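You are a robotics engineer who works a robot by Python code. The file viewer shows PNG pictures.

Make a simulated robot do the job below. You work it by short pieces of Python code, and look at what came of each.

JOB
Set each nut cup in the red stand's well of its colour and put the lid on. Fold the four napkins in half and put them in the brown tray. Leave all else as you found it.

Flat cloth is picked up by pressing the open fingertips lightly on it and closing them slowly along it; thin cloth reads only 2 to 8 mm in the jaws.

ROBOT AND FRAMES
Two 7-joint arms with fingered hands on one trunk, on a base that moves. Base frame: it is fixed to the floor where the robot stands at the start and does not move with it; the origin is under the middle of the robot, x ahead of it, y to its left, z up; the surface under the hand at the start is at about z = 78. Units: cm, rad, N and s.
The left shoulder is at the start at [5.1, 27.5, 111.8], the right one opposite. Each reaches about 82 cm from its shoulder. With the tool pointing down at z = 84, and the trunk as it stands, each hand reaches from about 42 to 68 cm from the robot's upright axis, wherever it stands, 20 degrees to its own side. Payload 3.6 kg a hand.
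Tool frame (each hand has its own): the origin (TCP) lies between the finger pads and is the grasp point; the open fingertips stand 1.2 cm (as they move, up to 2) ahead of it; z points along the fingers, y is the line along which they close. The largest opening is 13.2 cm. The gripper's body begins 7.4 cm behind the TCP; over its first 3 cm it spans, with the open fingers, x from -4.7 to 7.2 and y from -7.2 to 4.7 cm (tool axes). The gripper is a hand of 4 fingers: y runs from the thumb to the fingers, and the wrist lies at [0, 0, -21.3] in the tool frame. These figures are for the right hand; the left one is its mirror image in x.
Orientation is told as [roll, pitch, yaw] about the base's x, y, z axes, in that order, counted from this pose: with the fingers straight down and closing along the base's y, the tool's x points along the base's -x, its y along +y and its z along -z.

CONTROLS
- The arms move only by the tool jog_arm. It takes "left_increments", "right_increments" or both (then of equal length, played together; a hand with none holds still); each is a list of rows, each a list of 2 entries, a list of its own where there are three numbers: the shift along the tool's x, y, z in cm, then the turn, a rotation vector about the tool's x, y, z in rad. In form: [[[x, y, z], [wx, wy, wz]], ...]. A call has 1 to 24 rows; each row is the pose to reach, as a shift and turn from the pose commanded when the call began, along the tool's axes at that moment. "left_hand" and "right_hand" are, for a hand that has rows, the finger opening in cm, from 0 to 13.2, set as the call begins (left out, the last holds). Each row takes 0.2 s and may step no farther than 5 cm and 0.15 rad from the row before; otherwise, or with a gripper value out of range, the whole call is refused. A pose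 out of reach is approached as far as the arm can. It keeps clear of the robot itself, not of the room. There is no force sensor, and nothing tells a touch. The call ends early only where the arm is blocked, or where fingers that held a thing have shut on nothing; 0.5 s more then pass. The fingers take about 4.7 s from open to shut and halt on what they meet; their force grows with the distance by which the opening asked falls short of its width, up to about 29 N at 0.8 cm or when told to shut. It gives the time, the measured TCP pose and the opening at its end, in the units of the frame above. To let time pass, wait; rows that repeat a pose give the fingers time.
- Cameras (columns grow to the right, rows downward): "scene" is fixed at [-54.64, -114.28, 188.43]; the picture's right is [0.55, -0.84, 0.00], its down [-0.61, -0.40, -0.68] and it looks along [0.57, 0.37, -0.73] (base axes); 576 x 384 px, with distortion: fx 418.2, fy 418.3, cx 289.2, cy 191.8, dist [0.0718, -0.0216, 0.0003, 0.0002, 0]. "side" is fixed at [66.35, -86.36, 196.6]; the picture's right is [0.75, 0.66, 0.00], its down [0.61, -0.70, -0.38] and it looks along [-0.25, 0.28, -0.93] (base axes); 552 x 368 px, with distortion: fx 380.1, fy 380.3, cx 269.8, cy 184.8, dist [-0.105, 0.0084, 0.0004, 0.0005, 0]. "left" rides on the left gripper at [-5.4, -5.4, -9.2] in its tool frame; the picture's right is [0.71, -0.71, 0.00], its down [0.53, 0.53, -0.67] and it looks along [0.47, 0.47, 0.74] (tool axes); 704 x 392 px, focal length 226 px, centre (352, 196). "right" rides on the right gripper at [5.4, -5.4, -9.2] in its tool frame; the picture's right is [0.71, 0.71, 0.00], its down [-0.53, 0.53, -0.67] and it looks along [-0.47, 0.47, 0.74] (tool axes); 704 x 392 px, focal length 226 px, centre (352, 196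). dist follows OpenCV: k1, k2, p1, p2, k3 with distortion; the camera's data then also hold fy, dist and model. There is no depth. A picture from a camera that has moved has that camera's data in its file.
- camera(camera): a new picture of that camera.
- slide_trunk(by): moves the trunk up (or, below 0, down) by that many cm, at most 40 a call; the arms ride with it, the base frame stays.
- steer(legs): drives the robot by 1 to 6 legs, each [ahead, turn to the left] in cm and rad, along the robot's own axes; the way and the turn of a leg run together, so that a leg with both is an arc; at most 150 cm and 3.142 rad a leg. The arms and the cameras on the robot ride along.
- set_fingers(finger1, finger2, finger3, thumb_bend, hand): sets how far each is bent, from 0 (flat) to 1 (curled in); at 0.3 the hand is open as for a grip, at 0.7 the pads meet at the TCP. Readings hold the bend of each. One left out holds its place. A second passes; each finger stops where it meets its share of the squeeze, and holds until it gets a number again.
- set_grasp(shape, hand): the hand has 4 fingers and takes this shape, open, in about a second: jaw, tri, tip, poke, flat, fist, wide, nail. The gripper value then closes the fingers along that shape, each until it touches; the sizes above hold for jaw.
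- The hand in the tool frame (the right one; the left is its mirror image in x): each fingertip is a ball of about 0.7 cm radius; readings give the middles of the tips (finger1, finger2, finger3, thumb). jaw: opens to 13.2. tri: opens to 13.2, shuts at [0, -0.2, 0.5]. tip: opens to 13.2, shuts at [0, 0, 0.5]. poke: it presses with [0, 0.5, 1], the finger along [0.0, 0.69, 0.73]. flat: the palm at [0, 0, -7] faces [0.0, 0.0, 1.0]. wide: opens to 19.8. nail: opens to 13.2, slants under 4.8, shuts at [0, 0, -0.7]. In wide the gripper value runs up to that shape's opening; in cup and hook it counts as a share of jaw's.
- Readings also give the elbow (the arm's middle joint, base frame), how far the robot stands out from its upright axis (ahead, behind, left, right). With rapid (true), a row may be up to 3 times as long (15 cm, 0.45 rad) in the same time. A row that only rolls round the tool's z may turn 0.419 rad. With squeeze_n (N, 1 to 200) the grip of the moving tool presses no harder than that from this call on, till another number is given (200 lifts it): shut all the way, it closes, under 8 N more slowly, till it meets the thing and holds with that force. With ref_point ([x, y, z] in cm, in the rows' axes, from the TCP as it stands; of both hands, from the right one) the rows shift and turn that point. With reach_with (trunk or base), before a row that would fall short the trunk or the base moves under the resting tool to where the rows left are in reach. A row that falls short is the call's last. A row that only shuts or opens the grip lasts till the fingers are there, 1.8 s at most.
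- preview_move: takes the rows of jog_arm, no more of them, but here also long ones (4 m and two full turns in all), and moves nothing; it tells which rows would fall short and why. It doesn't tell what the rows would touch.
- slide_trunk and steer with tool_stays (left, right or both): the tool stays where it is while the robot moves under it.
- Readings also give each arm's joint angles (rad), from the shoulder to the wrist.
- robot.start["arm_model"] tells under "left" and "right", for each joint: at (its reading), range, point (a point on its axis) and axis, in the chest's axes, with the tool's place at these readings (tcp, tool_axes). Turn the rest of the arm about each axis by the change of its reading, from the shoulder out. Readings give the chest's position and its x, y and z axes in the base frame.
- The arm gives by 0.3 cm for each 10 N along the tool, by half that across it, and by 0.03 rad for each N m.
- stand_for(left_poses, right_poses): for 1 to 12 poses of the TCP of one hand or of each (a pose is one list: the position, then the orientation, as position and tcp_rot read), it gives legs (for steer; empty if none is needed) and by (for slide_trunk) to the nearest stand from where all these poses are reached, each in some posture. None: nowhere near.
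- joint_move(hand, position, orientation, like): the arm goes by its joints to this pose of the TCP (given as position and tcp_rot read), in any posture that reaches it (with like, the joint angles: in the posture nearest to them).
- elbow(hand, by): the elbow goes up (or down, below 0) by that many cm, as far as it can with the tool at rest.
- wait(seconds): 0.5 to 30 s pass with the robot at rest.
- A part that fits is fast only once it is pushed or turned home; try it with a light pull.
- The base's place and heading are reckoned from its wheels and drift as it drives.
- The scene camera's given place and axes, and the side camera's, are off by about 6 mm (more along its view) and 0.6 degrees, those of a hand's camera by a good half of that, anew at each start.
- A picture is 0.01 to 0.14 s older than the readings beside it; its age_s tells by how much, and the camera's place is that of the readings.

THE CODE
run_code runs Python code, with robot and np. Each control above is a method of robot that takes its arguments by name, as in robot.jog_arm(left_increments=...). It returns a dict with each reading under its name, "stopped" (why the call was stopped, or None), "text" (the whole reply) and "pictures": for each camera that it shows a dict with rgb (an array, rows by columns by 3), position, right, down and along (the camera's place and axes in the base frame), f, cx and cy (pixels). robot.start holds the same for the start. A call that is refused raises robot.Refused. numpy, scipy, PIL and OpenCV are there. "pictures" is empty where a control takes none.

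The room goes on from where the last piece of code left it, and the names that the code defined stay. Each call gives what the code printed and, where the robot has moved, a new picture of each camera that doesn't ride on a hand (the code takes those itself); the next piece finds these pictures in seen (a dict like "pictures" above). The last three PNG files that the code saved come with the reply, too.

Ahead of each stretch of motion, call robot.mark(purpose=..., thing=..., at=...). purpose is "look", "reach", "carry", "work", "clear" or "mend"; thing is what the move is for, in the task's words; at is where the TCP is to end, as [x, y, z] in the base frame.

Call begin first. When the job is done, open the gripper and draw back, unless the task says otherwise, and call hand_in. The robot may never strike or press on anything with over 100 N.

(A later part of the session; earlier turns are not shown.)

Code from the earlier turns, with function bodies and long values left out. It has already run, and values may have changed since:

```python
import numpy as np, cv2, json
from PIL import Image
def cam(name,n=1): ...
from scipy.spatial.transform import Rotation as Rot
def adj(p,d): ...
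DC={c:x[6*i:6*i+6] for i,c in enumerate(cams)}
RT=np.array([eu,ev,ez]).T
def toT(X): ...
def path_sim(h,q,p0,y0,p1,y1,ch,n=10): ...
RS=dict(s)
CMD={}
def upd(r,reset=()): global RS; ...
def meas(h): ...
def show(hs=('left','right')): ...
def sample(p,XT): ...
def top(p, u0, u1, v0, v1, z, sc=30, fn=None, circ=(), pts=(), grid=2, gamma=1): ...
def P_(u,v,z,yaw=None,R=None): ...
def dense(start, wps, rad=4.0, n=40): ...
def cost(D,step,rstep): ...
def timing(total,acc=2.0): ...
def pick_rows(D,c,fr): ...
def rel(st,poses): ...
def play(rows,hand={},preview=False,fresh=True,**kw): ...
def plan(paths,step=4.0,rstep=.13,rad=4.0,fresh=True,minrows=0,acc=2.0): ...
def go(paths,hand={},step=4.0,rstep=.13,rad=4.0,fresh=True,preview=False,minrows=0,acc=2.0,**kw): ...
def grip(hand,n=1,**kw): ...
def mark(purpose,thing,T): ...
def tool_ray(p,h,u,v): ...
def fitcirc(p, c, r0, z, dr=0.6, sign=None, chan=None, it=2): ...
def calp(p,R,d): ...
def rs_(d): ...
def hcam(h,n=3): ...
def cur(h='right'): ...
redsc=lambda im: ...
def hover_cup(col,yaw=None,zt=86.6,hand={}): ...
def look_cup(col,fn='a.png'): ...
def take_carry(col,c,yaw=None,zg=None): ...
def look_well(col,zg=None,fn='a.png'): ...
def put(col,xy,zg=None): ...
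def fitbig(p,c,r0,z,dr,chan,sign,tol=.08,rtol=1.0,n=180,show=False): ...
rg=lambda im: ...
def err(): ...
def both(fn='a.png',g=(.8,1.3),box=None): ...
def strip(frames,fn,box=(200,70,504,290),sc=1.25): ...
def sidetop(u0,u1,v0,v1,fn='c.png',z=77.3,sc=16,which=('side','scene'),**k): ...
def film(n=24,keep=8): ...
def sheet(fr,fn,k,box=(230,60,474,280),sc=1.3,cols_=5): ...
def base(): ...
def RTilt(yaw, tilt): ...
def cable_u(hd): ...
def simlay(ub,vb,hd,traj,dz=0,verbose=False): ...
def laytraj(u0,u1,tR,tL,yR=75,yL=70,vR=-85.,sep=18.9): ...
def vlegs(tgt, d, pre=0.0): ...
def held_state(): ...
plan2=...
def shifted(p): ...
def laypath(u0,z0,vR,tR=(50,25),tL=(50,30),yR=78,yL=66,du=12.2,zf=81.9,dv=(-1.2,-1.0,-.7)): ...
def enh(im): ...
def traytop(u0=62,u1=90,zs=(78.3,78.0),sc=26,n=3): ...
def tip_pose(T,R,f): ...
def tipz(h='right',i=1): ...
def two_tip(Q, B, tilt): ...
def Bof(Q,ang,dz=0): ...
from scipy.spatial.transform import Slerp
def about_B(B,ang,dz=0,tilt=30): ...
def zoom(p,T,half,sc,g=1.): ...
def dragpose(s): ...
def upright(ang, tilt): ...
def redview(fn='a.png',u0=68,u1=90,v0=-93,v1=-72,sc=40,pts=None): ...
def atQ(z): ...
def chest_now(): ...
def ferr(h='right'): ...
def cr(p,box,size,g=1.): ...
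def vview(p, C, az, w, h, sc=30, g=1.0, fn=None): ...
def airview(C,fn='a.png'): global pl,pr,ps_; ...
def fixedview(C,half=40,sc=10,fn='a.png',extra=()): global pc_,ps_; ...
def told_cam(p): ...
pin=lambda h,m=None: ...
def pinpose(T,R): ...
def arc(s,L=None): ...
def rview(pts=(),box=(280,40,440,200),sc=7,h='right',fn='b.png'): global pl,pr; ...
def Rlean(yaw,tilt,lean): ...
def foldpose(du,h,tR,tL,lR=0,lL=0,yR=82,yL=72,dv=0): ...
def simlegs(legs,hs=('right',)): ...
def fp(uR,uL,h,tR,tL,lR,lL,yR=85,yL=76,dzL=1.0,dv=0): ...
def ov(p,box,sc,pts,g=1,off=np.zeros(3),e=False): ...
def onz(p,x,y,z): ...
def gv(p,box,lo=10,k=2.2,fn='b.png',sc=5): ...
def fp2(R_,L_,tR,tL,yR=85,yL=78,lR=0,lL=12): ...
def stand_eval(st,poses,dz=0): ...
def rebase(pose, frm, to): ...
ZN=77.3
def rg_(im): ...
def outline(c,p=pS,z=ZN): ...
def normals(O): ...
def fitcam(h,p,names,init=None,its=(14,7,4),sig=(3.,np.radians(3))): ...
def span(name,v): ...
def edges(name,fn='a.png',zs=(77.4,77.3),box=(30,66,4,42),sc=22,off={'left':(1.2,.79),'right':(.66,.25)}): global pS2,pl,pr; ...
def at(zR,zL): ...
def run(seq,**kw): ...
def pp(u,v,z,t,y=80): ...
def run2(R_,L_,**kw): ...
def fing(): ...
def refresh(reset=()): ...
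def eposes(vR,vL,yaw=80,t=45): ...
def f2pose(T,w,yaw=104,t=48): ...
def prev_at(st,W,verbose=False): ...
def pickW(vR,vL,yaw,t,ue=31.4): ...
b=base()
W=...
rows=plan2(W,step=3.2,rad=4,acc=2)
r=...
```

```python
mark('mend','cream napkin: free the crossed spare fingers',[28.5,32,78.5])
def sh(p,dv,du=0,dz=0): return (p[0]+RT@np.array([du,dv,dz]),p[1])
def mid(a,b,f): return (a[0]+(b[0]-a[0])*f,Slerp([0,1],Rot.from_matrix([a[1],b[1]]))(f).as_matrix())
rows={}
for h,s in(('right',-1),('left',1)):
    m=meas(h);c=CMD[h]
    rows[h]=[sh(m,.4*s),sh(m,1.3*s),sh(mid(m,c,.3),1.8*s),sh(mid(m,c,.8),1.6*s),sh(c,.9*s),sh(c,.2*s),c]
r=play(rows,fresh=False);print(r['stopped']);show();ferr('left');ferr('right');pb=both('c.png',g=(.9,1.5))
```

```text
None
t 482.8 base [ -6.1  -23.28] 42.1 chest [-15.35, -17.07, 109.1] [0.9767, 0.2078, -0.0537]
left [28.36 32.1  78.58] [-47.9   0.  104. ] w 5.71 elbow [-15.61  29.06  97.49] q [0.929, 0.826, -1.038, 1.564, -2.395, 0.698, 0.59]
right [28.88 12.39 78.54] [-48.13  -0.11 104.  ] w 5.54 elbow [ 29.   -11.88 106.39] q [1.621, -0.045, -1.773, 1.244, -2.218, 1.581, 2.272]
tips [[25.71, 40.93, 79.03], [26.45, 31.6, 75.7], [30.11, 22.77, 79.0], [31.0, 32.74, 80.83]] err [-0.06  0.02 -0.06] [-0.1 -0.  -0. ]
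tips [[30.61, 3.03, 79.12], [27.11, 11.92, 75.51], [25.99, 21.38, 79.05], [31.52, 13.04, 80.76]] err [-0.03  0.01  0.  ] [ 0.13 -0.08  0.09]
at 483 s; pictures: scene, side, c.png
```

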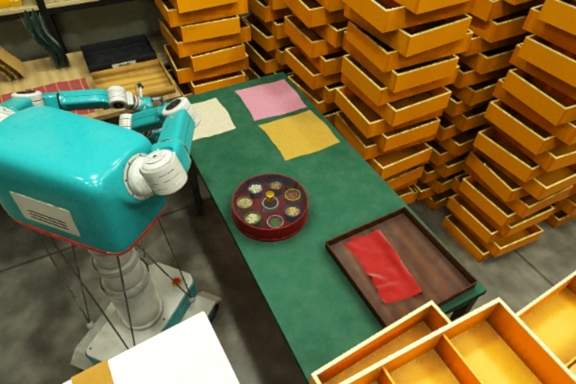

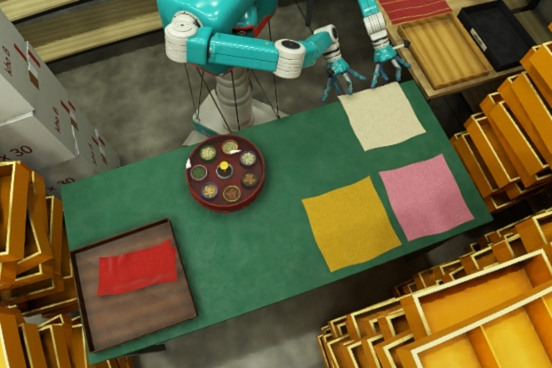

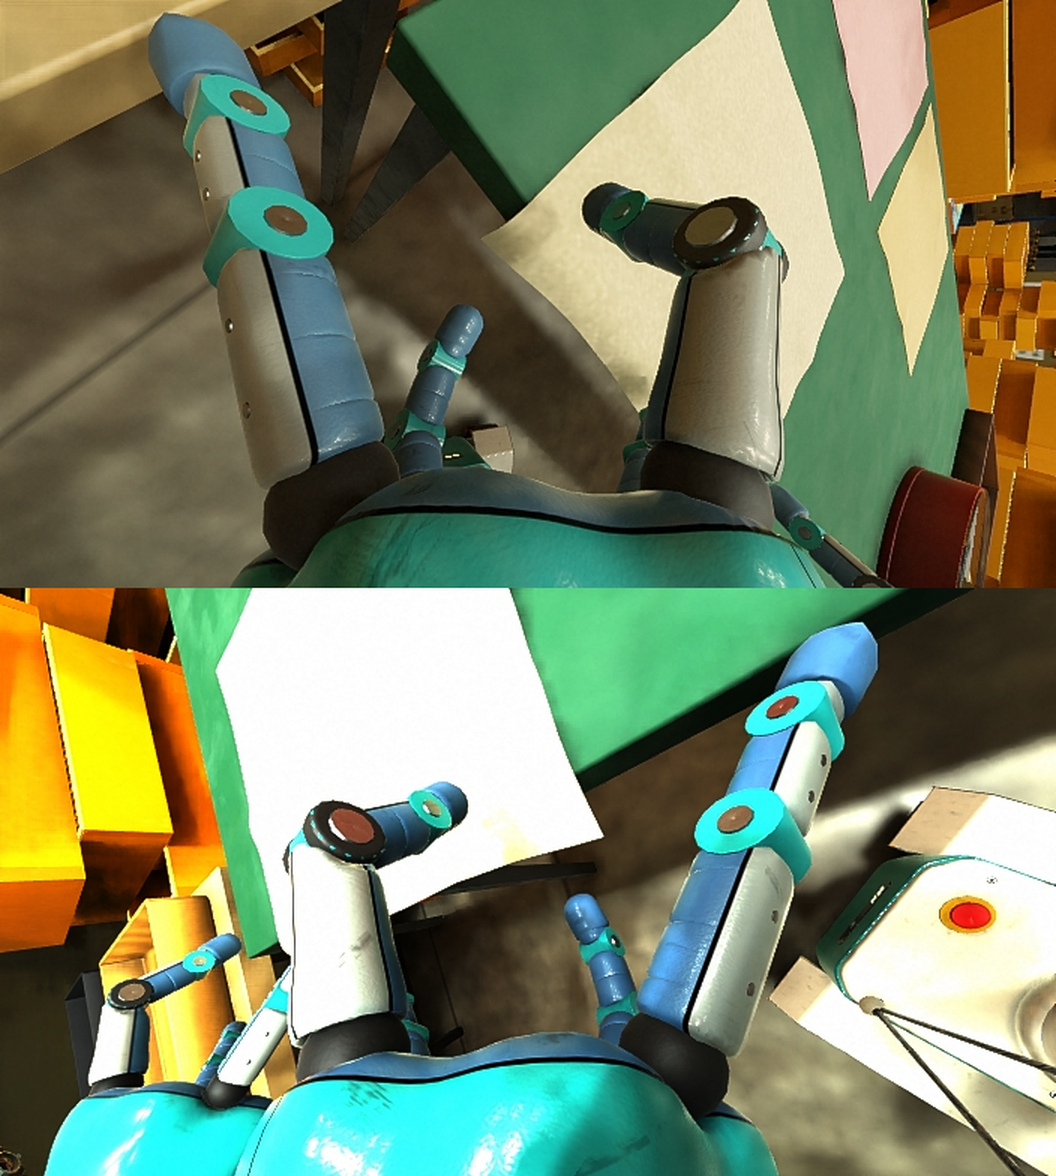

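```python
def edgeview(vR,vL,zs={'left':77.55,'right':77.4},fn='a.png',u0=24,u1=40,half=8,sc=50,g={'left':.9,'right':1.3}):
    global HP
    HP={h:hcam(h,3) for h in('left','right')};ims=[]
    for h,v in(('left',vL),('right',vR)):
        v=round(v);ims.append(top(HP[h],u0,u1,v-half,v+half,zs[h],sc,None,pts=[tuple(tipz(h,1)[:2])],grid=1,gamma=g[h]))
        print(h,'cam',toT(HP[h]['position']))
    Image.fromarray(np.hstack(ims)).save(fn)
edgeview(12,32)
sd=adj(cam('side',3),DC['side']);top(sd,24,60,4,42,ZN,22,'b.png',grid=2);
```

```text
left cam [24.36 36.41 88.64]
right cam [27.18  6.12 88.91]
at 483 s; pictures: a.png, b.png
```

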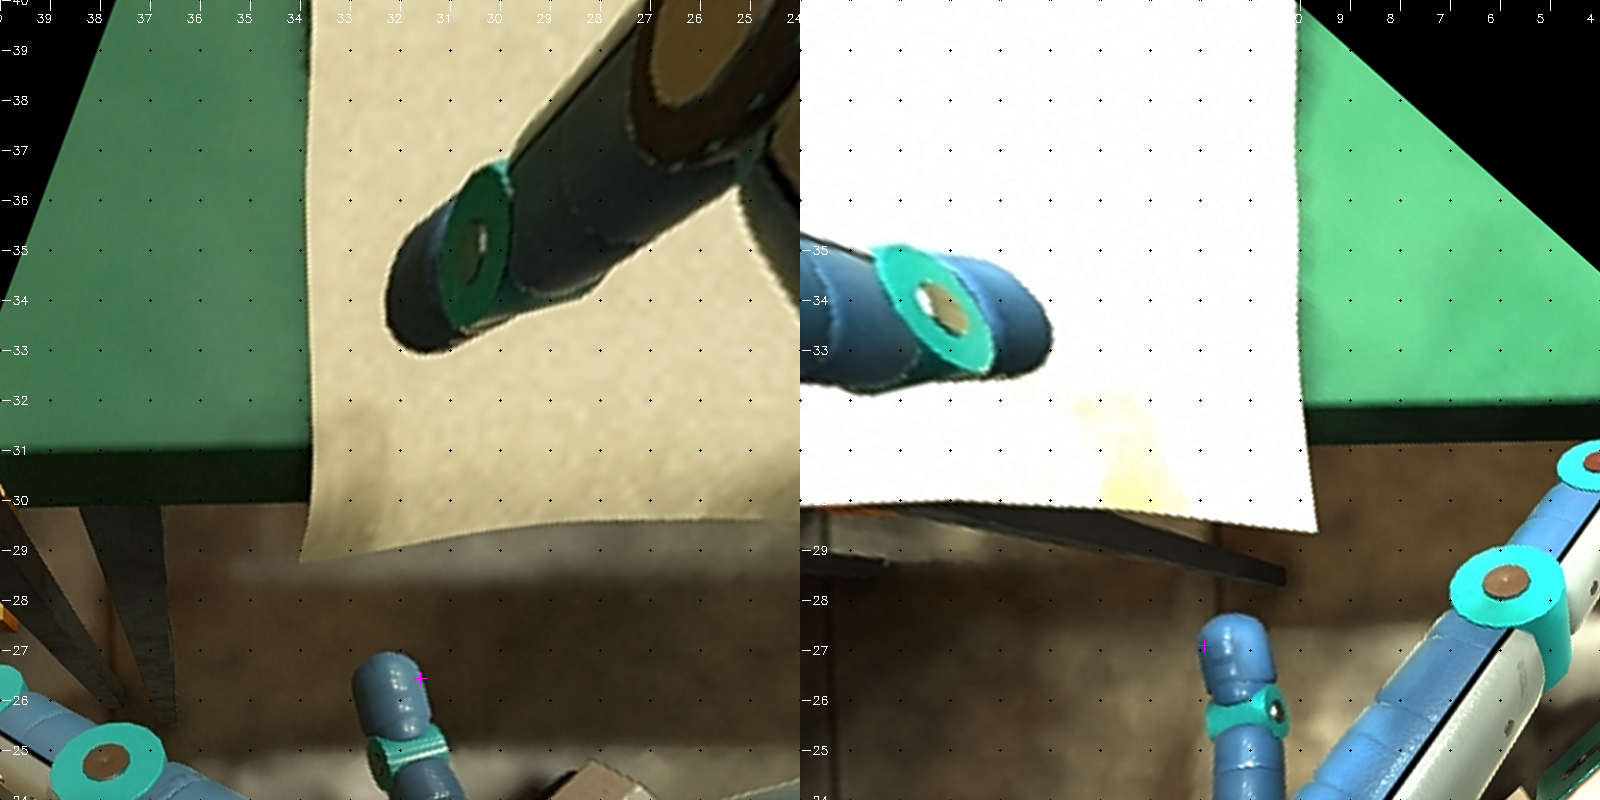

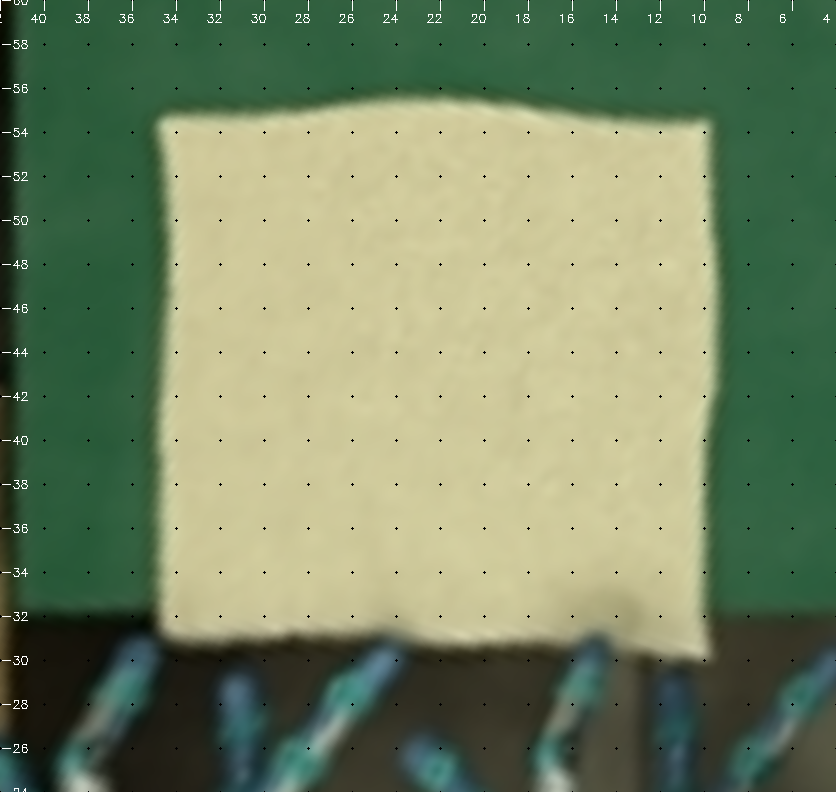

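```python
EU={'left':31.05,'right':31.92};VV={'left':31.5,'right':12.1};ZT={'left':77.55,'right':77.4}
path=[(-3.6,-1.9),(-2.5,-1.95),(-1.5,-1.9),(-.95,-1.6),(-.85,-.9),(-.85,-.2),(-.8,.3),(-.75,.42)]
rows={h:[f2pose([EU[h]+du,VV[h],ZT[h]+dz],5.6) for du,dz in path] for h in('left','right')}
mark('reach','cream napkin',toT(rows['left'][-1][0]))
r=play(rows,fresh=False);print(r['stopped']);ferr('left');ferr('right');pb=both('c.png',g=(.9,1.5))
```

```text
None
tips [[29.54, 40.82, 81.39], [30.31, 31.57, 77.97], [33.97, 22.93, 81.31], [34.83, 32.63, 83.19]] err [-0.02  0.02  0.03] [-0.1 -0.  -0. ]
tips [[34.76, 3.27, 81.4], [30.97, 12.16, 77.74], [30.17, 21.63, 81.29], [35.69, 13.28, 83.01]] err [-0.03  0.05  0.04] [0.01 0.09 0.08]
at 485 s; pictures: scene, side, c.png
```

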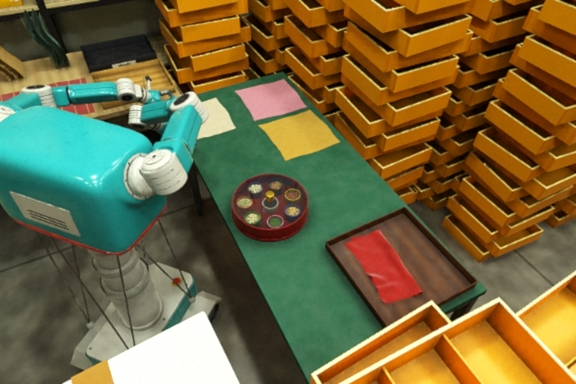

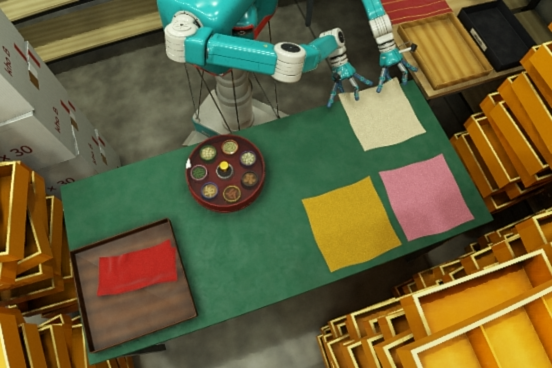

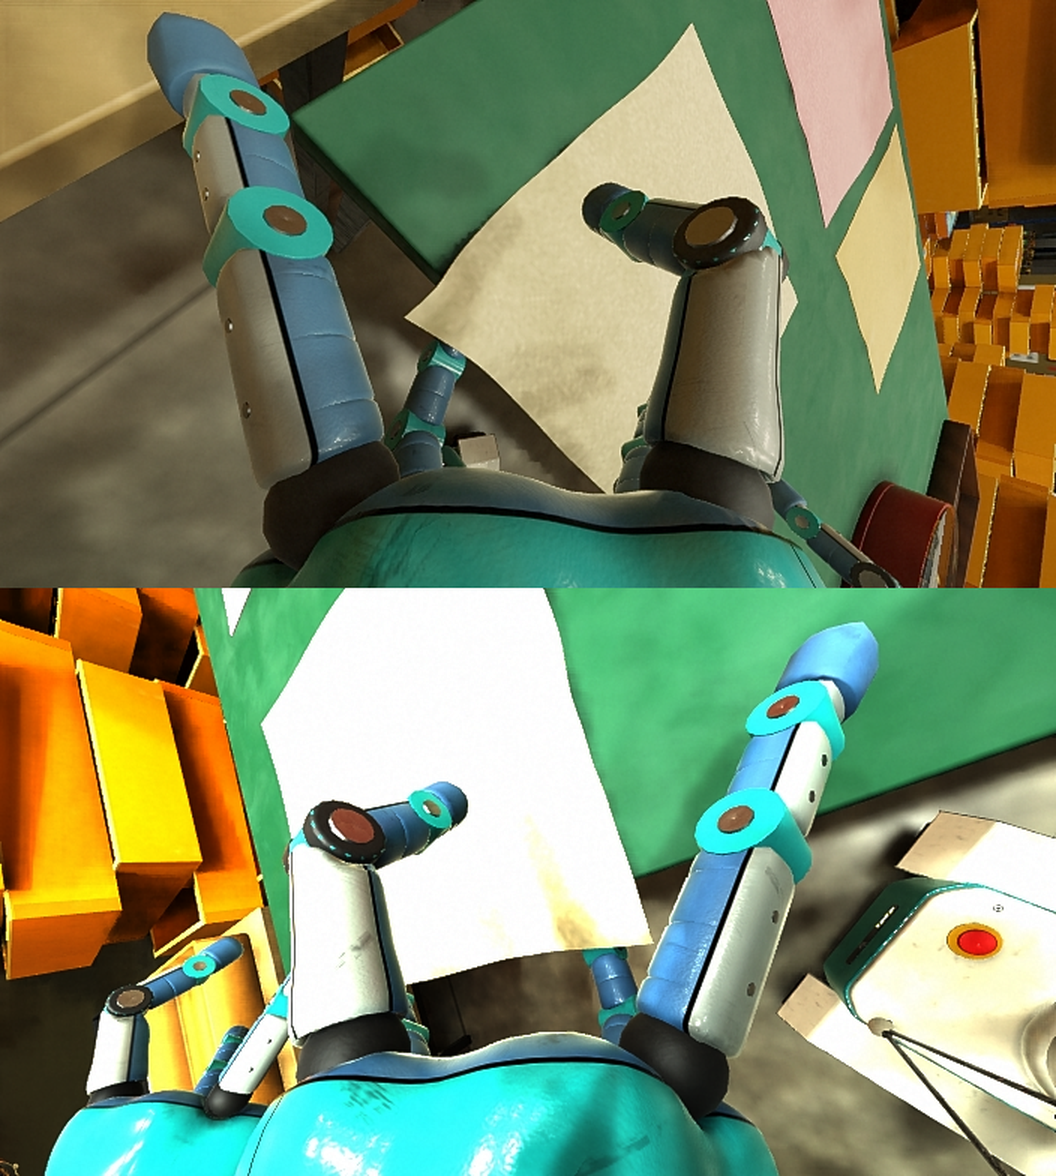

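```python
c={h:CMD[h] for h in('left','right')}
rows={'left':[sh(c['left'],0,-.1*f,-.5*f) for f in np.linspace(.1,1,9)],'right':[sh(c['right'],0,-.8*f,-.4*f) for f in np.linspace(.1,1,9)]}
r=play(rows,hand={'left':0,'right':0},fresh=False,squeeze_n=15);print(r['stopped'],RS['left_width'],RS['right_width']);fing();ferr('left');ferr('right');pb=both('c.png',box=(200,90,510,320),g=(.9,2))
```

```text
None 0.0 1.29
L [0.97, 0.66] [-0.29, 0.74] R [2.09, 0.37] [0.75, 0.07] roll [-47.9, -48.19]
tips [[30.35, 39.88, 80.22], [31.96, 31.97, 79.21], [34.14, 23.99, 80.36], [32.84, 32.21, 80.09]] err [ 0.    0.05 -0.04] [-0.1 -0.  -0. ]
tips [[34.14, 3.58, 80.62], [31.25, 12.39, 78.55], [30.02, 21.12, 80.57], [31.92, 12.49, 79.74]] err [ 0.07  0.03 -0.01] [0.19 0.09 0.08]
at 493 s; pictures: scene, side, c.png
```

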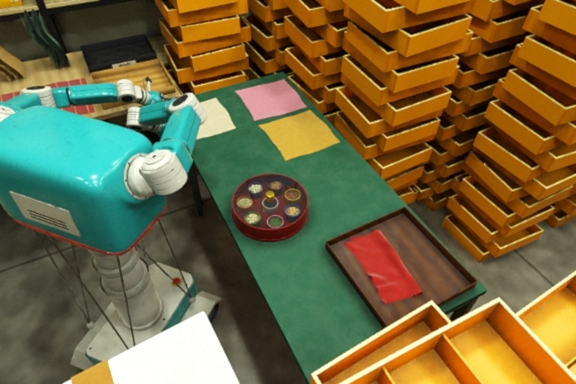

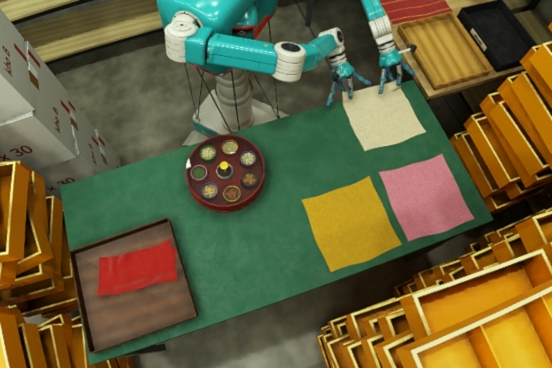

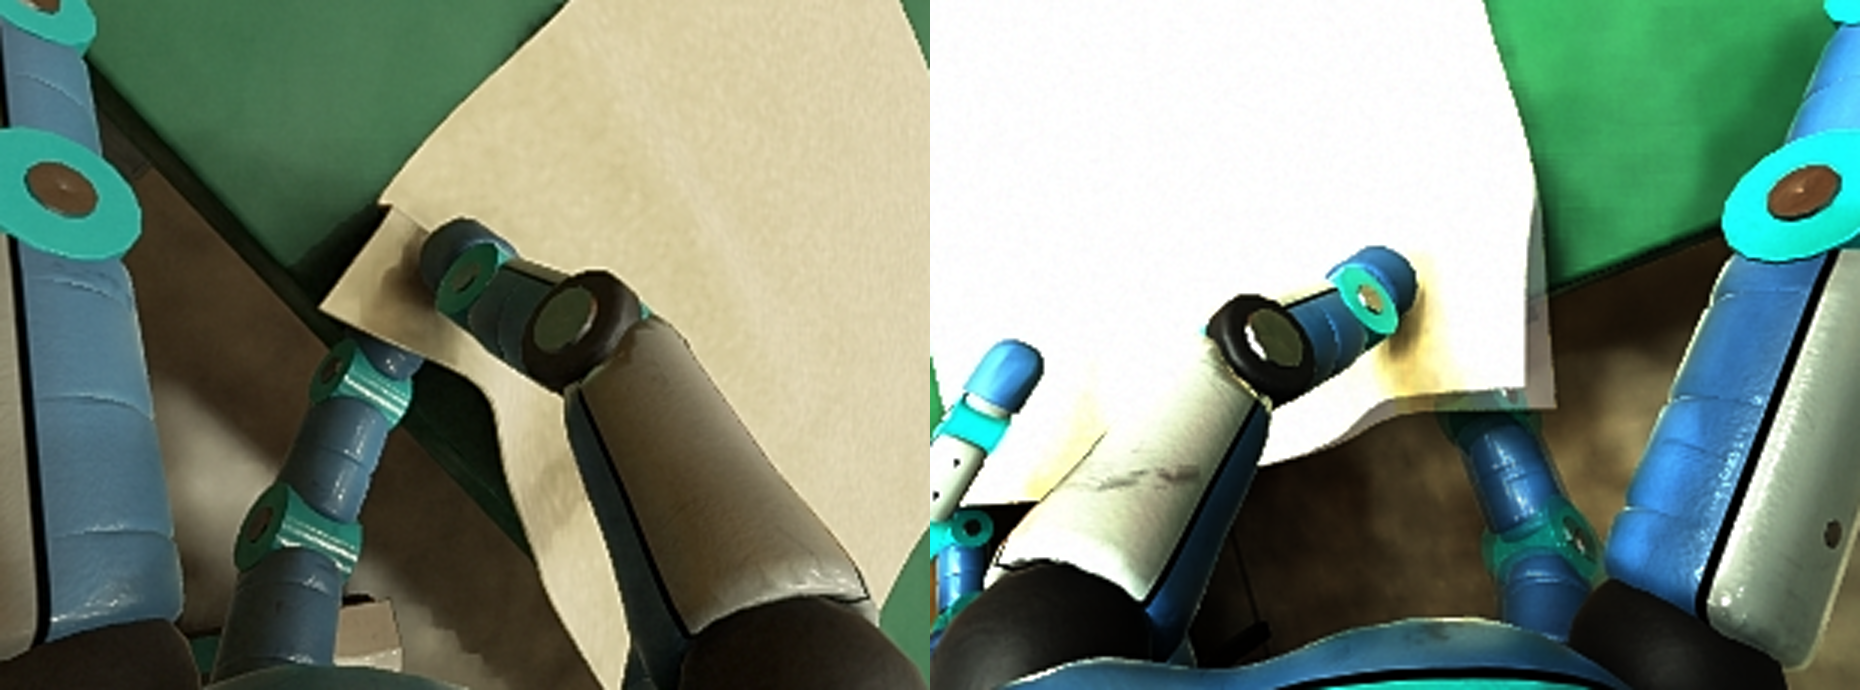

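```python
mark('carry','cream napkin',[38,32,104])
a={h:pin(h,CMD[h]) for h in('left','right')};print(a)
W={'right':[pp(33.6,12.5,82,47,104),pp(35,12.4,87,44,103)],'left':[pp(32.9,32.1,82,47,104),pp(34.2,32.1,87,44,103)]}
rows=plan2(W,step=2,rad=2,fresh=False,acc=2)
r=play(rows,fresh=False);print(r['stopped'],RS['left_width'],RS['right_width']);fing();ferr('left');ferr('right');pb=both('c.png',g=(.9,1.5))
```

```text
{'left': array([32.47, 32.07, 80.07]), 'right': array([32.64, 12.67, 80.02])}
None 0.0 0.0
L [0.97, 0.66] [-0.29, 0.74] R [1.26, 0.81] [0.14, 0.47] roll [-44.12, -43.89]
tips [[32.23, 39.99, 87.18], [33.64, 32.04, 86.18], [35.75, 24.03, 87.31], [34.57, 32.27, 87.0]] err [ 0.01  0.08 -0.03] [ 0.12 -0.06  0.1 ]
tips [[36.54, 4.17, 87.38], [34.28, 12.28, 85.88], [32.95, 20.25, 87.15], [34.83, 12.44, 86.9]] err [-0.05  0.04 -0.02] [-0.11 -0.05 -0.22]
at 496 s; pictures: scene, side, c.png
```

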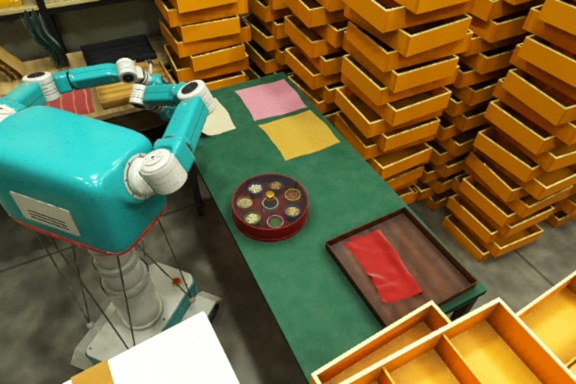

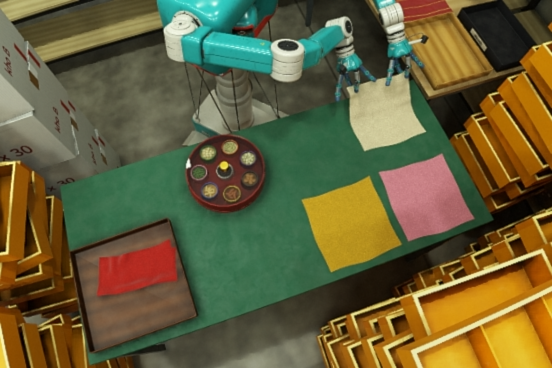

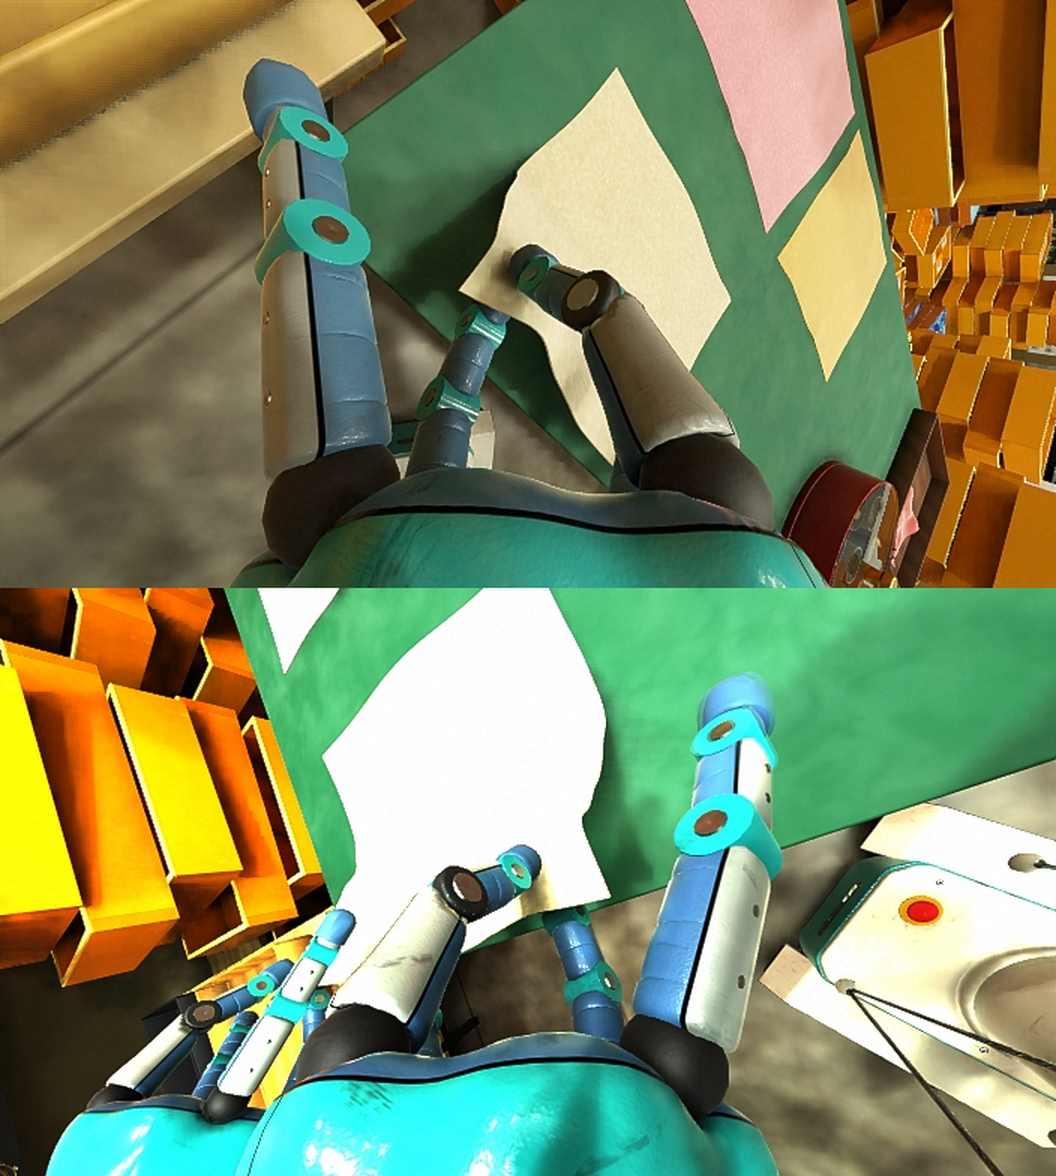

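```python
def pinoff(h): f=np.array(RS[h+'_fingertips']);o=(f[1]+f[3])/2;o[0]=0;return o
PO={h:pinoff(h) for h in('left','right')};print(PO)
def hp(h,T,yaw,t,lean=0): return tip_pose(np.array(T,float),Rlean(yaw,t,lean if h=='left' else -lean),PO[h])
def pinT(h,m=None): m=m or meas(h);return toT(m[0]+m[1]@PO[h])
def pair(u,z,vR,sep,tR,tL,yR=85,yL=76,lR=0,lL=12,du=0,dz=0): return {'right':hp('right',[u,vR,z],yR,tR,lR),'left':hp('left',[u+du,vR+sep,z+dz],yL,tL,lL)}
def laytraj(E,vR=-85.6,sep=20.2,Z=78.3,far=12.5):
    S=[pair(E-1,Z+25,vR,sep,45,50),pair(E+2,Z+22,vR,sep,45,50),pair(E+5,Z+19,vR,sep,45,50),pair(E+far,Z+11.5,vR,sep,45,52),pair(E+8.5,Z+9,vR,sep,42,45),pair(E+4,Z+5.5,vR,sep,38,38,lR=5,lL=10),pair(E+1.8,Z+2.6,vR,sep,35,32,lR=7,lL=8)]
    return {h:[s[h] for s in S] for h in('left','right')}
for h in PO: print(h,toT(hp(h,[70,-80,90],85,40,10)[0]+hp(h,[70,-80,90],85,40,10)[1]@np.array([8,0,0])),toT(hp(h,[70,-80,90],85,40,10)[0]+hp(h,[70,-80,90],85,40,10)[1]@np.array([-8,0,0])))
for st in[(13.5,-42,-20),(13,-44,-20),(14,-46,-15),(12.5,-40,-25),(15,-50,-10)]:
    for E in(72.5,74):
        T=laytraj(E);print(st,E,simlay(*st,T))
```

```text
{'left': array([0.  , 0.34, 0.7 ]), 'right': array([0.  , 0.7 , 0.64])}
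left [ 68.25 -87.63  91.81] [ 71.4  -72.09  89.68]
right [ 70.32 -88.05  89.87] [ 69.92 -72.2   92.  ]
(13.5, -42, -20) 72.5 {'right': (np.float64(4.92), array([1.34, 1.18, 0.97, 0.05, 0.19, 0.73, 0.79]), np.float64(-92.1)), 'left': (np.float64(0.0), array([1.42, 1.33, 1.2 , 0.72, 0.86, 0.94, 0.87]), np.float64(-33.0))}
(13.5, -42, -20) 74 {'right': (np.float64(7.15), array([1.25, 1.07, 0.83, 0.35, 0.35, 0.51, 0.61]), np.float64(-91.2)), 'left': (np.float64(0.0), array([1.37, 1.26, 1.13, 0.56, 0.75, 0.85, 0.77]), np.float64(-34.1))}
(13, -44, -20) 72.5 {'right': (np.float64(5.01), array([1.35, 1.18, 0.97, 0.06, 0.19, 0.74, 0.8 ]), np.float64(-93.3)), 'left': (np.float64(0.0), array([1.49, 1.4 , 1.28, 0.83, 0.96, 1.04, 0.98]), np.float64(-32.7))}
(13, -44, -20) 74 {'right': (np.float64(7.28), array([1.25, 1.07, 0.83, 0.35, 0.35, 0.51, 0.62]), np.float64(-92.4)), 'left': (np.float64(0.0), array([1.44, 1.34, 1.21, 0.7 , 0.86, 0.95, 0.88]), np.float64(-33.5))}
(14, -46, -15) 72.5 {'right': (np.float64(0.0), array([1.56, 1.42, 1.26, 0.49, 0.88, 1.1 , 1.14]), np.float64(-96.9)), 'left': (np.float64(0.0), array([1.49, 1.39, 1.27, 0.8 , 0.93, 1.02, 0.96]), np.float64(-33.1))}
(14, -46, -15) 74 {'right': (np.float64(1.53), array([1.48, 1.34, 1.16, 0.38, 0.72, 0.98, 1.03]), np.float64(-96.1)), 'left': (np.float64(0.0), array([1.43, 1.33, 1.19, 0.65, 0.82, 0.93, 0.86]), np.float64(-34.2))}
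(12.5, -40, -25) 72.5 {'right': (np.float64(10.01), array([1.07, 0.85, 0.45, 0.45, 0.45, 0.45, 0.45]), np.float64(-87.8)), 'left': (np.float64(0.0), array([1.42, 1.33, 1.22, 0.76, 0.89, 0.96, 0.89]), np.float64(-32.6))}
(12.5, -40, -25) 74 {'right': (np.float64(12.69), array([0.95, 0.68, 0.05, 0.05, 0.05, 0.05, 0.05]), np.float64(-86.4)), 'left': (np.float64(0.0), array([1.37, 1.27, 1.15, 0.61, 0.78, 0.87, 0.79]), np.float64(-33.4))}
(15, -50, -10) 72.5 {'right': (np.float64(0.0), array([1.77, 1.64, 1.5 , 0.99, 1.21, 1.38, 1.41]), np.float64(-101.2)), 'left': (np.float64(0.0), array([1.56, 1.46, 1.34, 0.89, 1.02, 1.11, 1.06]), np.float64(-33.1))}
(15, -50, -10) 74 {'right': (np.float64(0.0), array([1.7 , 1.57, 1.42, 0.85, 1.1 , 1.29, 1.32]), np.float64(-100.5)), 'left': (np.float64(0.0), array([1.51, 1.4 , 1.27, 0.76, 0.92, 1.02, 0.97]), np.float64(-34.2))}
at 496 s; pictures: none, as the robot has not moved
```

```python
def laytraj(E,vR=-85.4,sep=20.2,Z=78.3,far=12.3):
    S=[pair(E,Z+24,vR,sep,45,50),pair(E+2.5,Z+21.5,vR,sep,47,50),pair(E+6,Z+18,vR,sep,50,52),pair(E+far,Z+11.5,vR,sep,52,52),pair(E+8.5,Z+9,vR,sep,46,46),pair(E+4,Z+5.5,vR,sep,40,39,lR=-3,lL=10),pair(E+1.8,Z+2.6,vR,sep,35,33,lR=-5,lL=8)]
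    return {h:[s[h] for s in S] for h in('left','right')}
for hd in(-8,-12,-15,-18):
    ub=float(32-1.3-cable_u(hd))-.6
    for vb in(-37,-39,-41):
        o=simlay(ub,vb,hd,laytraj(73.5));print(hd,round(ub,1),vb,[(h[0],float(o[h][0]),float(o[h][1].min()),float(o[h][2])) for h in o])
```

```text
-8 15.5 -37 [('r', 0.0, 0.94, -91.3), ('l', 9.15, 0.41, -31.9)]
-8 15.5 -39 [('r', 0.0, 0.99, -93.0), ('l', 7.05, 0.05, -36.3)]
-8 15.5 -41 [('r', 0.0, 1.04, -94.6), ('l', 4.96, 0.35, -35.6)]
-12 14.7 -37 [('r', 0.0, 0.64, -90.1), ('l', 7.44, 0.38, -33.1)]
-12 14.7 -39 [('r', 0.0, 0.72, -91.7), ('l', 5.19, 0.35, -34.9)]
-12 14.7 -41 [('r', 0.0, 0.79, -93.3), ('l', 2.73, 0.05, -38.0)]
-15 14.2 -37 [('r', 0.6, 0.27, -89.0), ('l', 5.66, 0.05, -36.4)]
-15 14.2 -39 [('r', 0.0, 0.33, -90.6), ('l', 3.54, 0.19, -36.9)]
-15 14.2 -41 [('r', 0.0, 0.49, -92.2), ('l', 1.17, 0.08, -37.9)]
-18 13.6 -37 [('r', 4.39, 0.08, -87.7), ('l', 3.86, 0.05, -36.9)]
-18 13.6 -39 [('r', 3.51, 0.05, -89.4), ('l', 1.7, 0.05, -37.4)]
-18 13.6 -41 [('r', 2.57, 0.09, -90.9), ('l', 0.0, 0.34, -35.7)]
at 496 s; pictures: none, as the robot has not moved
```

```python
from scipy.interpolate import PchipInterpolator
def st2(s):
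    # s: mid u, mid v, z, line angle, sep, tilt R, tilt L, yaw R, yaw L (to the line), lean R, lean L, extra z left
    mu,mv,z,ph,sep,tR,tL,yR,yL,lR,lL,dz=s;d=np.array([-np.sin(np.radians(ph)),np.cos(np.radians(ph))])*sep/2
    return {'right':hp('right',[mu-d[0],mv-d[1],z],yR+ph,tR,lR),'left':hp('left',[mu+d[0],mv+d[1],z+dz],yL+ph,tL,lL)}
def spl(keys,step=3.0,rstep=.12,acc=2.5):
    K=np.array(keys,float);Ps=[st2(k) for k in K]
    def cst(a,b): return max(max(np.linalg.norm(a[h][0]-b[h][0])/step,np.linalg.norm(Rot.from_matrix(a[h][1].T@b[h][1]).as_rotvec())/rstep) for h in a)
    t=np.r_[0,np.cumsum([max(cst(a,b),1e-3) for a,b in zip(Ps,Ps[1:])])];f=PchipInterpolator(t,K)
    ts=np.linspace(0,t[-1],300);D=[st2(x) for x in f(ts)];c=np.r_[0,np.cumsum([cst(a,b) for a,b in zip(D,D[1:])])]
    fr=np.array(timing(c[-1],acc));out=[st2(x) for x in f(np.interp(fr*c[-1],c,ts))]
    return {h:[o[h] for o in out] for h in('left','right')}
def now_state(tR,tL,yR,yL,lR=0,lL=0):
    a,b=pinT('right',CMD['right']),pinT('left',CMD['left']);d=b-a;ph=np.degrees(np.arctan2(-d[0],d[1]))
    return [(a[0]+b[0])/2,(a[1]+b[1])/2,a[2],ph,np.hypot(d[0],d[1]),tR,tL,yR-ph,yL-ph,lR,lL,d[2]]
def rel_state(st,ahead,left,z,ph,*rest):
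    c,s=np.cos(np.radians(st[2])),np.sin(np.radians(st[2]));return [st[0]+ahead*c-left*s,st[1]+ahead*s+left*c,z,st[2]+ph,*rest]
print(timing(10,2.5))
s0=now_state(44,44,103,103);print(np.round(s0,2));SEP=19.9
b=base();sT=rel_state(b,48,1,112,14,SEP,40,40,84,80,0,5,0);print(np.round(sT,1))
rows=spl([s0,[36.5,21,96,5,SEP,42,42,98,98,0,0,0],[35,17.5,105,22,SEP,40,40,91,90,0,1,0],sT],step=3.5)
print(len(rows['left']));r=play(rows,preview=True,fresh=False)
```

```text
[0.03 0.11 0.21 0.3  0.4  0.5  0.6  0.7  0.79 0.89 0.97 1.  ]
[ 34.35  22.19  86.41   1.47  19.77  44.    44.   101.53 101.53   0.
   0.     0.21]
[ 28.9   9.6 112.   56.1  19.9  40.   40.   84.   80.    0.    5.    0. ]
13
every row is in reach
at 498 s; pictures: scene, side
```

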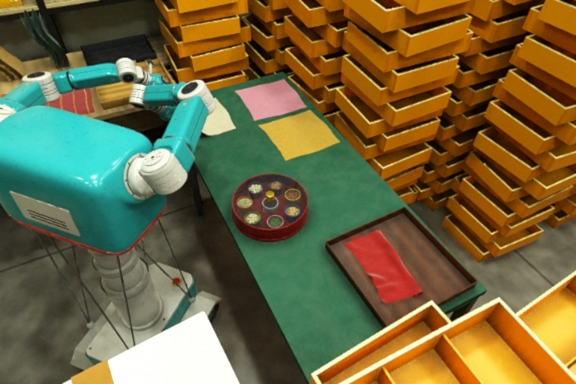

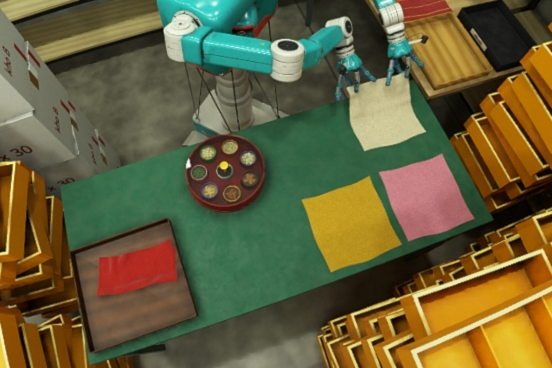

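```python
mark('carry','cream napkin',toT(rows['left'][-1][0]))
r=play(rows,fresh=False);print(r['stopped']);show();fing();ferr('left');ferr('right');pb=both('c.png',g=(.9,1.5))
def arclegs(tgt):
    u,v,h=base();du,dv=tgt[0]-u,tgt[1]-v;c=np.arctan2(dv,du);h1=np.radians(tgt[2]);h0=2*c-h1;a=h1-h0
    return [[0.,float(h0-np.radians(h))],[float(np.hypot(du,dv)/np.sinc(a/2/np.pi)),float(a)]]
legs=arclegs((13.6,-41,-16));print(legs);simlegs(legs,('right','left'))
```

```text
None
t 501.3 base [ -6.1  -23.28] 42.1 chest [-15.36, -17.06, 109.07] [0.9767, 0.2076, -0.0538]
left [ 20.37  15.18 112.74] [-40.11   3.72 132.76] w 0.0 elbow [ -8.95  27.74 122.4 ] q [1.815, 0.904, -0.99, 2.093, -1.785, 1.744, 1.583]
right [ 37.14   4.22 112.95] [-39.99   0.   140.38] w 0.0 elbow [ 42.89 -31.13 125.82] q [1.969, 0.887, -1.246, 1.885, -1.745, 1.47, 1.321]
L [0.97, 0.66] [-0.29, 0.74] R [1.26, 0.81] [0.14, 0.47] roll [-40.11, -39.99]
tips [[14.96, 21.23, 112.08], [20.2, 14.89, 111.61], [26.0, 9.12, 113.27], [20.9, 15.63, 112.36]] err [-0.06  0.1  -0.01] [-0.01 -0.03  0.13]
tips [[43.21, -0.38, 112.64], [36.85, 3.88, 111.52], [31.03, 9.49, 112.76], [37.24, 4.39, 112.5]] err [-0.06  0.06  0.01] [-0.01 -0.21 -0.24]
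[[0.0, -1.9195681046504123], [27.426155882665803, 0.9061728679234569]]
-6.1 -23.3 -12.9 lim 15.1 [[15.6, -67.9, 125.8], [34.1, 8.3, 122.4]]
-6.1 -23.3 -67.9 lim 12.8 [[-30.2, -66.6, 125.8], [42.8, -38.0, 122.4]]
1.7 -34.4 -42.0 lim 11.8 [[-1.0, -84.0, 125.8], [52.2, -26.3, 122.4]]
13.6 -41.0 -16.0 lim 14.6 [[32.9, -86.7, 125.8], [55.4, -11.6, 122.4]]
at 502 s; pictures: scene, side, c.png
```

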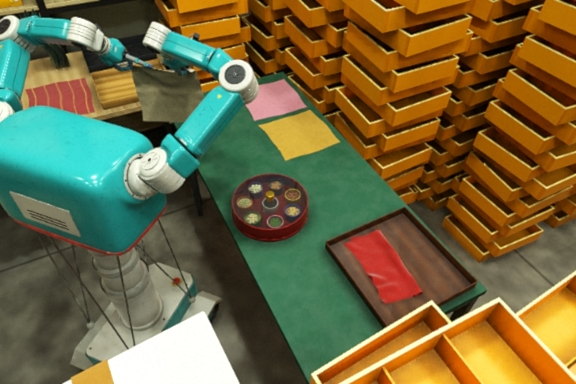

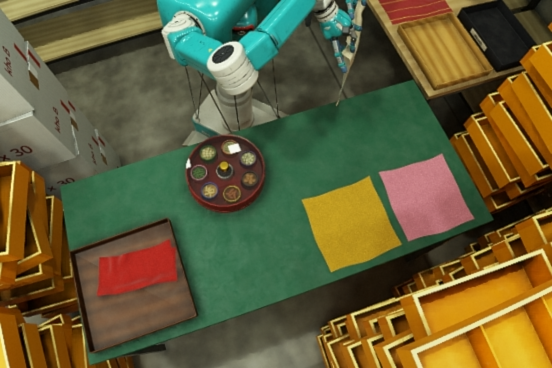

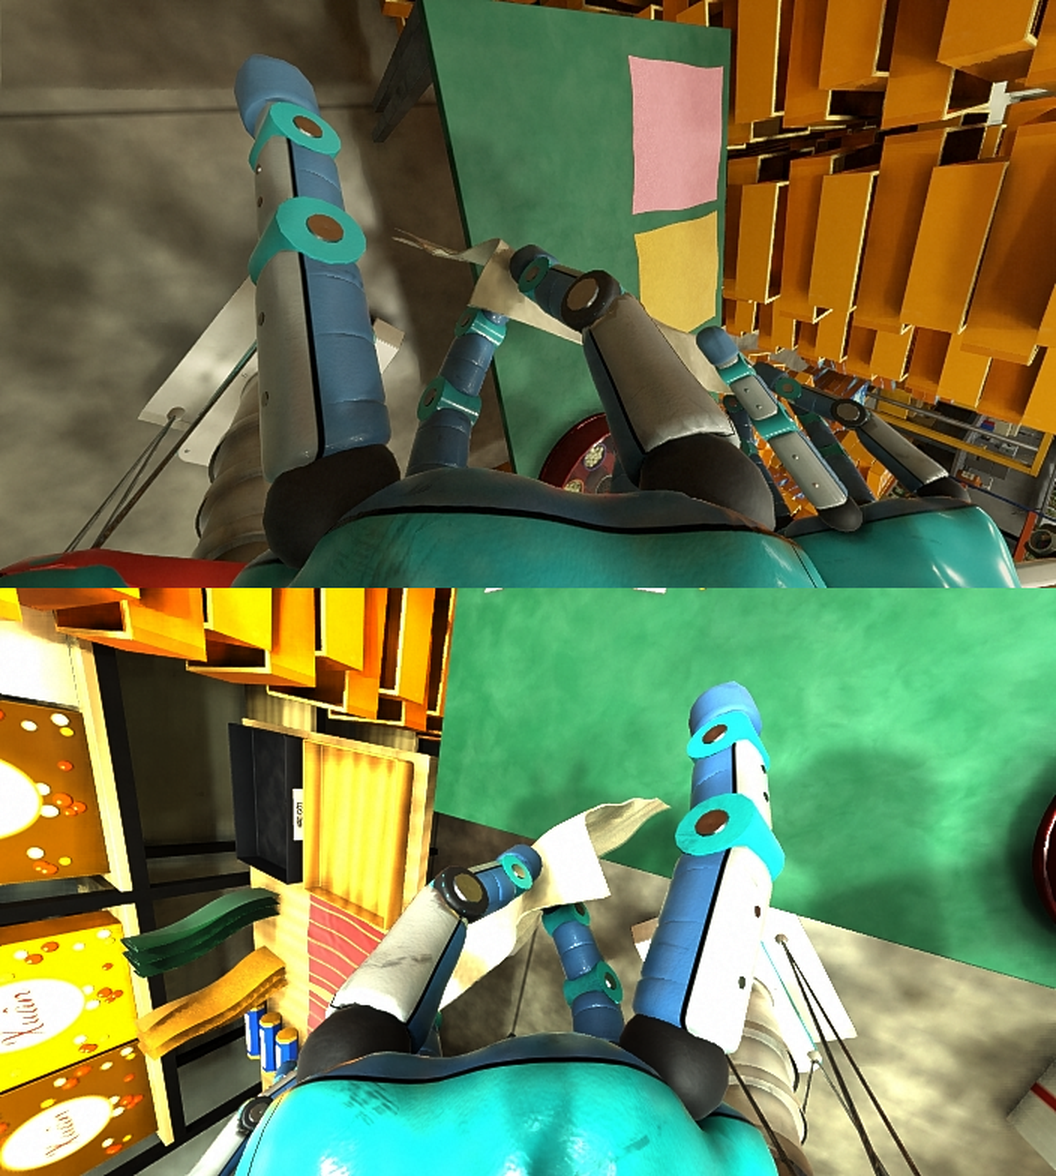

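```python
legs=vlegs((13.5,-41,-16),13,-10);print(legs);simlegs(legs,('right',))
```

```text
cusp -16.5 -31.1 h0 -20.5 arc 31.6 4.5
[[-13.0, -0.17453292519943295], [0.0, -0.9180397280863246], [31.56284708424257, 0.07917741655880217]]
-11.1 -27.4 37.1 lim 11.9 [[37.0, -39.5, 125.8]]
-16.5 -31.1 32.1 lim 12.5 [[30.4, -47.3, 125.8]]
-16.5 -31.1 5.8 lim 16.5 [[18.4, -66.4, 125.8]]
-16.5 -31.1 -20.5 lim 13.8 [[-0.9, -78.2, 125.8]]
-1.6 -36.4 -18.3 lim 14.2 [[15.9, -82.8, 125.8]]
13.5 -41.0 -16.0 lim 14.6 [[32.8, -86.7, 125.8]]
at 502 s; pictures: none, as the robot has not moved
```

```python
legs=vlegs((13.2,-41,-16),13,-10)
mark('carry','cream napkin',[62,-44,112])
r=upd(robot.steer(legs=legs),('left','right'));print(r['stopped']);show();fing();pb=both('c.png',g=(.9,1.5))
b=base();print(32-1.3-cable_u(b[2]))
for E in(72,73): print(simlay(*b,laytraj(E,far=11.5)))
```

```text
cusp -16.5 -31.1 h0 -20.9 arc 31.3 4.9
None
t 508.2 base [ 14.74 -39.01] -17.2 chest [-6.08, -42.22, 109.08] [0.6767, -0.7343, -0.0538]
left [ 60.99 -42.22 112.7 ] [-39.99   3.72  73.35] w 0.0 elbow [ 56.99 -10.55 122.3 ] q [1.813, 0.899, -0.988, 2.089, -1.787, 1.744, 1.581]
right [ 60.09 -62.22 112.92] [-40.11  -0.11  80.97] w 0.0 elbow [ 32.63 -85.19 125.69] q [1.967, 0.892, -1.244, 1.89, -1.749, 1.468, 1.325]
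L [0.97, 0.66] [-0.29, 0.74] R [1.26, 0.81] [0.14, 0.47] roll [-39.99, -40.11]
14.372238678635899
{'right': (np.float64(0.0), array([1.42, 1.33, 1.17, 0.69, 0.83, 1.06, 1.08]), np.float64(-92.1)), 'left': (np.float64(0.0), array([1.25, 1.16, 1.02, 0.53, 0.64, 0.73, 0.63]), np.float64(-33.7))}
{'right': (np.float64(0.0), array([1.36, 1.27, 1.1 , 0.53, 0.72, 0.98, 1.01]), np.float64(-91.5)), 'left': (np.float64(0.0), array([1.21, 1.11, 0.96, 0.33, 0.52, 0.65, 0.52]), np.float64(-34.8))}
at 509 s; pictures: scene, side, c.png
```

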